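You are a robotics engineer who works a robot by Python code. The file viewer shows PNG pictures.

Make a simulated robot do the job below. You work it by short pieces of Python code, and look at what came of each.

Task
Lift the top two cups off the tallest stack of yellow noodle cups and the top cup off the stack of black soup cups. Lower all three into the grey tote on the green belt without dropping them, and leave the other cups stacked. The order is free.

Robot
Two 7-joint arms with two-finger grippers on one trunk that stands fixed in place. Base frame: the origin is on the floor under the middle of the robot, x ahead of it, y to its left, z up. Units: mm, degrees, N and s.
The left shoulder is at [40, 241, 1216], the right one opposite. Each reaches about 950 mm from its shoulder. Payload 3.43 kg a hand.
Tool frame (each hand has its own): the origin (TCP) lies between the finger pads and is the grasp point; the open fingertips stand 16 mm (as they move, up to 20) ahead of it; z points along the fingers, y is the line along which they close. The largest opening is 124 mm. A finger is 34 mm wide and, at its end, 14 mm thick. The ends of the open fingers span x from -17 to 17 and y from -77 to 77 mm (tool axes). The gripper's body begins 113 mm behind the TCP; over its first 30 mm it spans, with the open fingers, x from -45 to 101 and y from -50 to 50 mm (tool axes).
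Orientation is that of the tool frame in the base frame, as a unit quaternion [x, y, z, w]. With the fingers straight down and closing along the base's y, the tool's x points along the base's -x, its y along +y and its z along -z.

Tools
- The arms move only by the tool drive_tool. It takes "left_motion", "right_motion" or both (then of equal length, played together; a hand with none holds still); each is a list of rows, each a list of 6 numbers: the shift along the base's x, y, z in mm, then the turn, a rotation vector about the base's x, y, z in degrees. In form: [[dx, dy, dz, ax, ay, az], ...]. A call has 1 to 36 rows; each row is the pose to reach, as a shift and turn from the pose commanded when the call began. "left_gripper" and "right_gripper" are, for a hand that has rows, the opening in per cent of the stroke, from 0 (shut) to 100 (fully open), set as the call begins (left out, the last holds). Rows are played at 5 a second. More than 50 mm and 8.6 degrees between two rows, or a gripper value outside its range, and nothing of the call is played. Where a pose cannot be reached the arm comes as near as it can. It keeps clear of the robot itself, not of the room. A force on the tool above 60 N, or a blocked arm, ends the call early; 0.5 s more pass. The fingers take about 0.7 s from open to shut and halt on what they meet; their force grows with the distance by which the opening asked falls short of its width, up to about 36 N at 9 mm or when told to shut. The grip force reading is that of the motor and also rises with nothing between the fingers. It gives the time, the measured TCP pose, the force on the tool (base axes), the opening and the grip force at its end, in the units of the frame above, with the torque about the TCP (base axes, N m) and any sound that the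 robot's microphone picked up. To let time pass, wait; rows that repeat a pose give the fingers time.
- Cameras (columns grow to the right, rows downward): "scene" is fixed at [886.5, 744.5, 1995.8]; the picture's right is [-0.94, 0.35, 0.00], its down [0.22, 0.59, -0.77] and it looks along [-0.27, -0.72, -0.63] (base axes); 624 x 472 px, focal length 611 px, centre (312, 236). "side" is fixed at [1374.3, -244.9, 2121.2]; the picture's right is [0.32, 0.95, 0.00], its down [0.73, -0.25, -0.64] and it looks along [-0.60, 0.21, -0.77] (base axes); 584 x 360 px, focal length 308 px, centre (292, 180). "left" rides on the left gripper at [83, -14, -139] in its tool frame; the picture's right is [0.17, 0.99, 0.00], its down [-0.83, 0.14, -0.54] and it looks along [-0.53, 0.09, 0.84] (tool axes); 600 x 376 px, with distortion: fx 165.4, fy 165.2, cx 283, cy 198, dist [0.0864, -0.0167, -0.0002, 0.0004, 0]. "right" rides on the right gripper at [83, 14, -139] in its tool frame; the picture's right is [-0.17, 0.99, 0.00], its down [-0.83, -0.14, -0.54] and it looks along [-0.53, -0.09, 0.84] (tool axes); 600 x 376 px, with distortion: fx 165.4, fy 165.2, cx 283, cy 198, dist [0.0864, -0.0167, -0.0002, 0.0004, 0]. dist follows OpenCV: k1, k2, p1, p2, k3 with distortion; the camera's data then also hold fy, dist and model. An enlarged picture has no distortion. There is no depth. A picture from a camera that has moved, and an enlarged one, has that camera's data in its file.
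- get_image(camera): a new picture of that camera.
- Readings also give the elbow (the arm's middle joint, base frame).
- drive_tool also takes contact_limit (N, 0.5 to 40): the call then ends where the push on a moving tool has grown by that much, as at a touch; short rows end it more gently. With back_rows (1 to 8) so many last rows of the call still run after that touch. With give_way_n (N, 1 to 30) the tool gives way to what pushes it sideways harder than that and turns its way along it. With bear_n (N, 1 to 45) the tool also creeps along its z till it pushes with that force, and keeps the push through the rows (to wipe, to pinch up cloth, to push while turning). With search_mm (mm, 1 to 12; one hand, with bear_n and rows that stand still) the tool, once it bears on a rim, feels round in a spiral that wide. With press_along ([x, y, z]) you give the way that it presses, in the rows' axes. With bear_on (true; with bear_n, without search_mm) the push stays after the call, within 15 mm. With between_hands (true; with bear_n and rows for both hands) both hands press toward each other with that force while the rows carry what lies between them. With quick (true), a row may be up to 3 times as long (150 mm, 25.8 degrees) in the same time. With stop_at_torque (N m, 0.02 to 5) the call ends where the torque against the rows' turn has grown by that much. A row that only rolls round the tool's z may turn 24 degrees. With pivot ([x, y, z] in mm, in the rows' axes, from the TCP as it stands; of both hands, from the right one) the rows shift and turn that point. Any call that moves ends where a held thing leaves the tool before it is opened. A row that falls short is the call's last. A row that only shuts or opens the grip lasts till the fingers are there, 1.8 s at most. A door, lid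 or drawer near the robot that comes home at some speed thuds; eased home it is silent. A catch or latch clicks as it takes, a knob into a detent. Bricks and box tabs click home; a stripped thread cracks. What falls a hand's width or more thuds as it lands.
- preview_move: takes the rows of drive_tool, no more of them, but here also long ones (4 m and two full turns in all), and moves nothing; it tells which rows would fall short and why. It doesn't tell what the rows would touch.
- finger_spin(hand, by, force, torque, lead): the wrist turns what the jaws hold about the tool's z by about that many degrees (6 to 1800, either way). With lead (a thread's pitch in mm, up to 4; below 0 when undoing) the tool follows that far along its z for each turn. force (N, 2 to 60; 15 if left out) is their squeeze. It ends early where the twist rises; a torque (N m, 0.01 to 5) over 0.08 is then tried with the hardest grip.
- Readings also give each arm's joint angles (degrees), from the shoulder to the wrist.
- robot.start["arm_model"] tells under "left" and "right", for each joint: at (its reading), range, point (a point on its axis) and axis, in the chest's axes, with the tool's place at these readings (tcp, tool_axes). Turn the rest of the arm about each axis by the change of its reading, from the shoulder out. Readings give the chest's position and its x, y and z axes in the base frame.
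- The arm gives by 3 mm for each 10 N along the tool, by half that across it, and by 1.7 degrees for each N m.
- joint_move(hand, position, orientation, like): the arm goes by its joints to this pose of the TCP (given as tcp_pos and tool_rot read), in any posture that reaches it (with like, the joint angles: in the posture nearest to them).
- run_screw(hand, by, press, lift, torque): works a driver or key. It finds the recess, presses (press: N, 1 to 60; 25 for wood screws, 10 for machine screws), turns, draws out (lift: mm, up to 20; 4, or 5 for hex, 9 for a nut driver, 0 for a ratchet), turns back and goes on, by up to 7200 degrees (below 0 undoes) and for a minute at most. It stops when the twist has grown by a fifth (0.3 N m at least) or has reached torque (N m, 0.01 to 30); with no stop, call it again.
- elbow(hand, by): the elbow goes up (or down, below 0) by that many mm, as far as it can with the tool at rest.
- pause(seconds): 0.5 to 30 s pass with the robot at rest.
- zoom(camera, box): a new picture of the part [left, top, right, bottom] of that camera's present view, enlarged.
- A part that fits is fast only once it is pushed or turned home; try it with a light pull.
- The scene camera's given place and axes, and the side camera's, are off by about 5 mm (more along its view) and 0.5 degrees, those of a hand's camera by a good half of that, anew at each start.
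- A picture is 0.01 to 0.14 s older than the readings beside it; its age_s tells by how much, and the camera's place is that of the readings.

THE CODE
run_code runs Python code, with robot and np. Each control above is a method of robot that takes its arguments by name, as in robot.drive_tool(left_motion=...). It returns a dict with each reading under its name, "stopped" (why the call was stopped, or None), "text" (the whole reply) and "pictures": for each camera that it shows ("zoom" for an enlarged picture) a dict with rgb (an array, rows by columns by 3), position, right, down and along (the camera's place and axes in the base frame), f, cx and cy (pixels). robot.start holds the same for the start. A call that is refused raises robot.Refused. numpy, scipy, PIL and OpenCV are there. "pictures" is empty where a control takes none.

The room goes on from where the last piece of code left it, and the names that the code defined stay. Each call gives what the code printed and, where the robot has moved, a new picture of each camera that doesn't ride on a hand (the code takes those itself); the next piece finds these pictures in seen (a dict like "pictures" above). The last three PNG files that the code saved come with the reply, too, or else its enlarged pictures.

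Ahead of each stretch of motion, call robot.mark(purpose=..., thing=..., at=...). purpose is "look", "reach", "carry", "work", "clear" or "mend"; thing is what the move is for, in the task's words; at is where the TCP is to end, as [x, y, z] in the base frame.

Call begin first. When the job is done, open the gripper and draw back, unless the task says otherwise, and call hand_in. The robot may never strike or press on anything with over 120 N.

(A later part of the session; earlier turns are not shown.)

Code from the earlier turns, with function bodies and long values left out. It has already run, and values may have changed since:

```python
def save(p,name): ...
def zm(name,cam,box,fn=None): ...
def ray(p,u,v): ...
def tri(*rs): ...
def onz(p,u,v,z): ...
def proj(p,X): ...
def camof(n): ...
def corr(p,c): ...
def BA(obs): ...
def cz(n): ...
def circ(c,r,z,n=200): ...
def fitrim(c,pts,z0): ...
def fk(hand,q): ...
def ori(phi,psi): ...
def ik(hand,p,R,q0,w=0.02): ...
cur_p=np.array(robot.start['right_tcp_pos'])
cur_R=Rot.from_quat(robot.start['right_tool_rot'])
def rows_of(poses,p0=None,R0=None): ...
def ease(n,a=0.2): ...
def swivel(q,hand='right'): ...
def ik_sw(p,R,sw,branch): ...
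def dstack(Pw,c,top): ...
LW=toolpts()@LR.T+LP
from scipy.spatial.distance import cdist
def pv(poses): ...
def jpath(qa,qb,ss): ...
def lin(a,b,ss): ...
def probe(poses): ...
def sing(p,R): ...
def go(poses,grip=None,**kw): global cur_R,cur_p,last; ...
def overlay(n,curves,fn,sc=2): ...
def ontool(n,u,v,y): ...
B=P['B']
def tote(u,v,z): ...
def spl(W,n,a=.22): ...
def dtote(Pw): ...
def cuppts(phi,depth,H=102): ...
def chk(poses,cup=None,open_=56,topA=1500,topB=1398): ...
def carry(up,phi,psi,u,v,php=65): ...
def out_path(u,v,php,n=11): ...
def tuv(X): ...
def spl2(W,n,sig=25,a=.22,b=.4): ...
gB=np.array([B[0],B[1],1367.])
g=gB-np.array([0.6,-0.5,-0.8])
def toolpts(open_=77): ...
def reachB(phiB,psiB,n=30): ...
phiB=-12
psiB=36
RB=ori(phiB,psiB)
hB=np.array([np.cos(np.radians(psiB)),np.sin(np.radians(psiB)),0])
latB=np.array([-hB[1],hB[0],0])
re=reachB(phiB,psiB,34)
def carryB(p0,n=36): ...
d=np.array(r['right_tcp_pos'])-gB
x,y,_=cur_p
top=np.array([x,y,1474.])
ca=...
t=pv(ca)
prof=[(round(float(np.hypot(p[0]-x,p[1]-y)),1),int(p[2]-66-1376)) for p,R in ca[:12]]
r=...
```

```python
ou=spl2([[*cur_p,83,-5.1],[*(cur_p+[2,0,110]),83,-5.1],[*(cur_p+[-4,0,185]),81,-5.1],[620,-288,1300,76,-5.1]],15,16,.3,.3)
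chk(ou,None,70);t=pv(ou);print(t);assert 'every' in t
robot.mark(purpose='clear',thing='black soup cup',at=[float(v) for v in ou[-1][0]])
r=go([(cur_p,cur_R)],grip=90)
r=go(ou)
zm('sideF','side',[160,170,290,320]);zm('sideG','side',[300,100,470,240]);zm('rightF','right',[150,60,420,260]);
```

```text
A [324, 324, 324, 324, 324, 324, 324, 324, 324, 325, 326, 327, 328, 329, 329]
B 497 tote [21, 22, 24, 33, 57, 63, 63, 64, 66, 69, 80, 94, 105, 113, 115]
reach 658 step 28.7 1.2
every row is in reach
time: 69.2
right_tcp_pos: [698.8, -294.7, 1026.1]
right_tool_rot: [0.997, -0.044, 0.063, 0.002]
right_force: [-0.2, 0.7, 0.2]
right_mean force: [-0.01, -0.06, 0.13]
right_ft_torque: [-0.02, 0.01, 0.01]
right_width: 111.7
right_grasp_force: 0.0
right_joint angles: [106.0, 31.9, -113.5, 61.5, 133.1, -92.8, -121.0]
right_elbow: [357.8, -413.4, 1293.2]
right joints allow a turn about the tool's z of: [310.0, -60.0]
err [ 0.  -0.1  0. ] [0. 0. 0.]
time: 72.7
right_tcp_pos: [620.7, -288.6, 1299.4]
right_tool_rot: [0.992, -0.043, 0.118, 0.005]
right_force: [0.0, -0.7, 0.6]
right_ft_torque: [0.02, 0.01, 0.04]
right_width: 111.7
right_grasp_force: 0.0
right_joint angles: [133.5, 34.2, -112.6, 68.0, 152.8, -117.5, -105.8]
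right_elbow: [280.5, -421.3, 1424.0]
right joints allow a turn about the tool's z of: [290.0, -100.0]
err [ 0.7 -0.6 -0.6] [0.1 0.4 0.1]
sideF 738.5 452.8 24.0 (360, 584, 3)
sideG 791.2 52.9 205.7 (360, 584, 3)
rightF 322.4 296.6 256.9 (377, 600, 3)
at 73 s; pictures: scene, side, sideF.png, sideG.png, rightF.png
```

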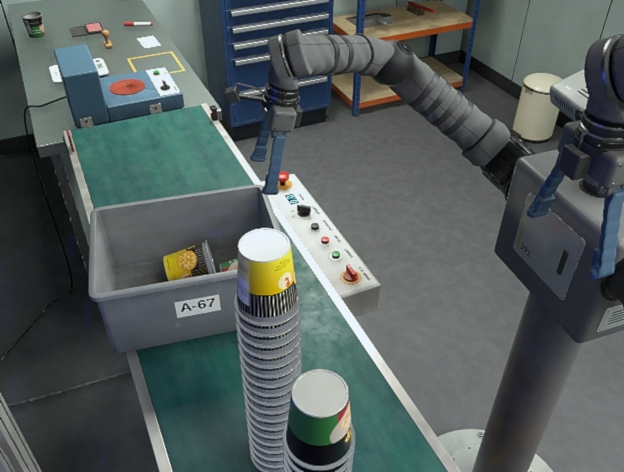

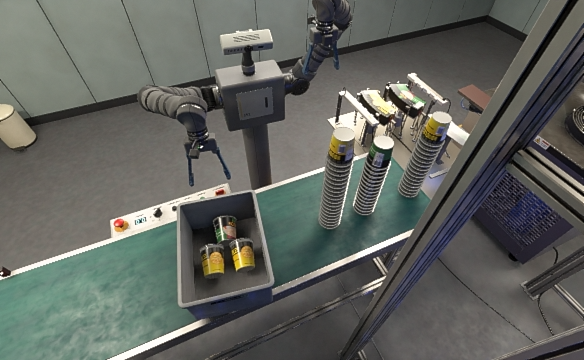

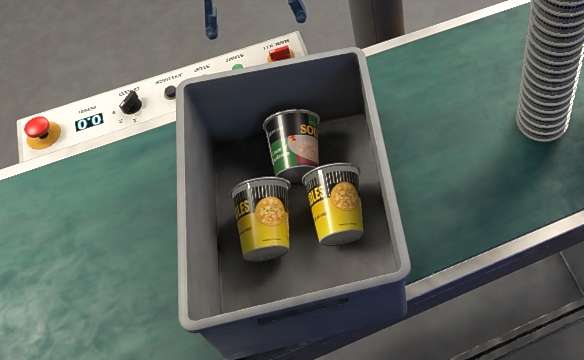

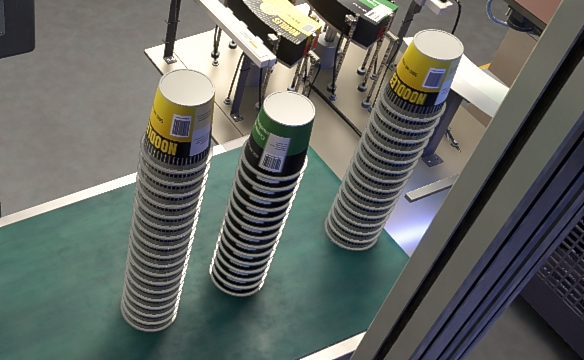

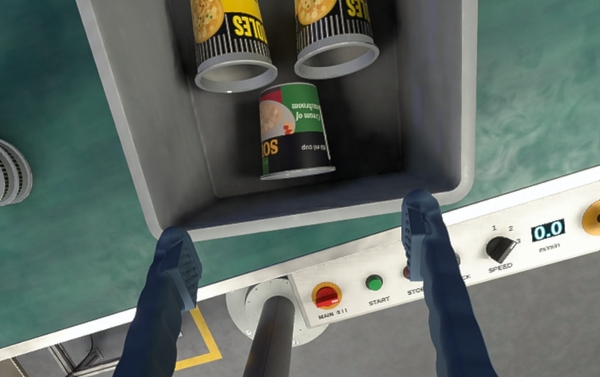

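Request:
hand_in()

```text
Handed in.
```

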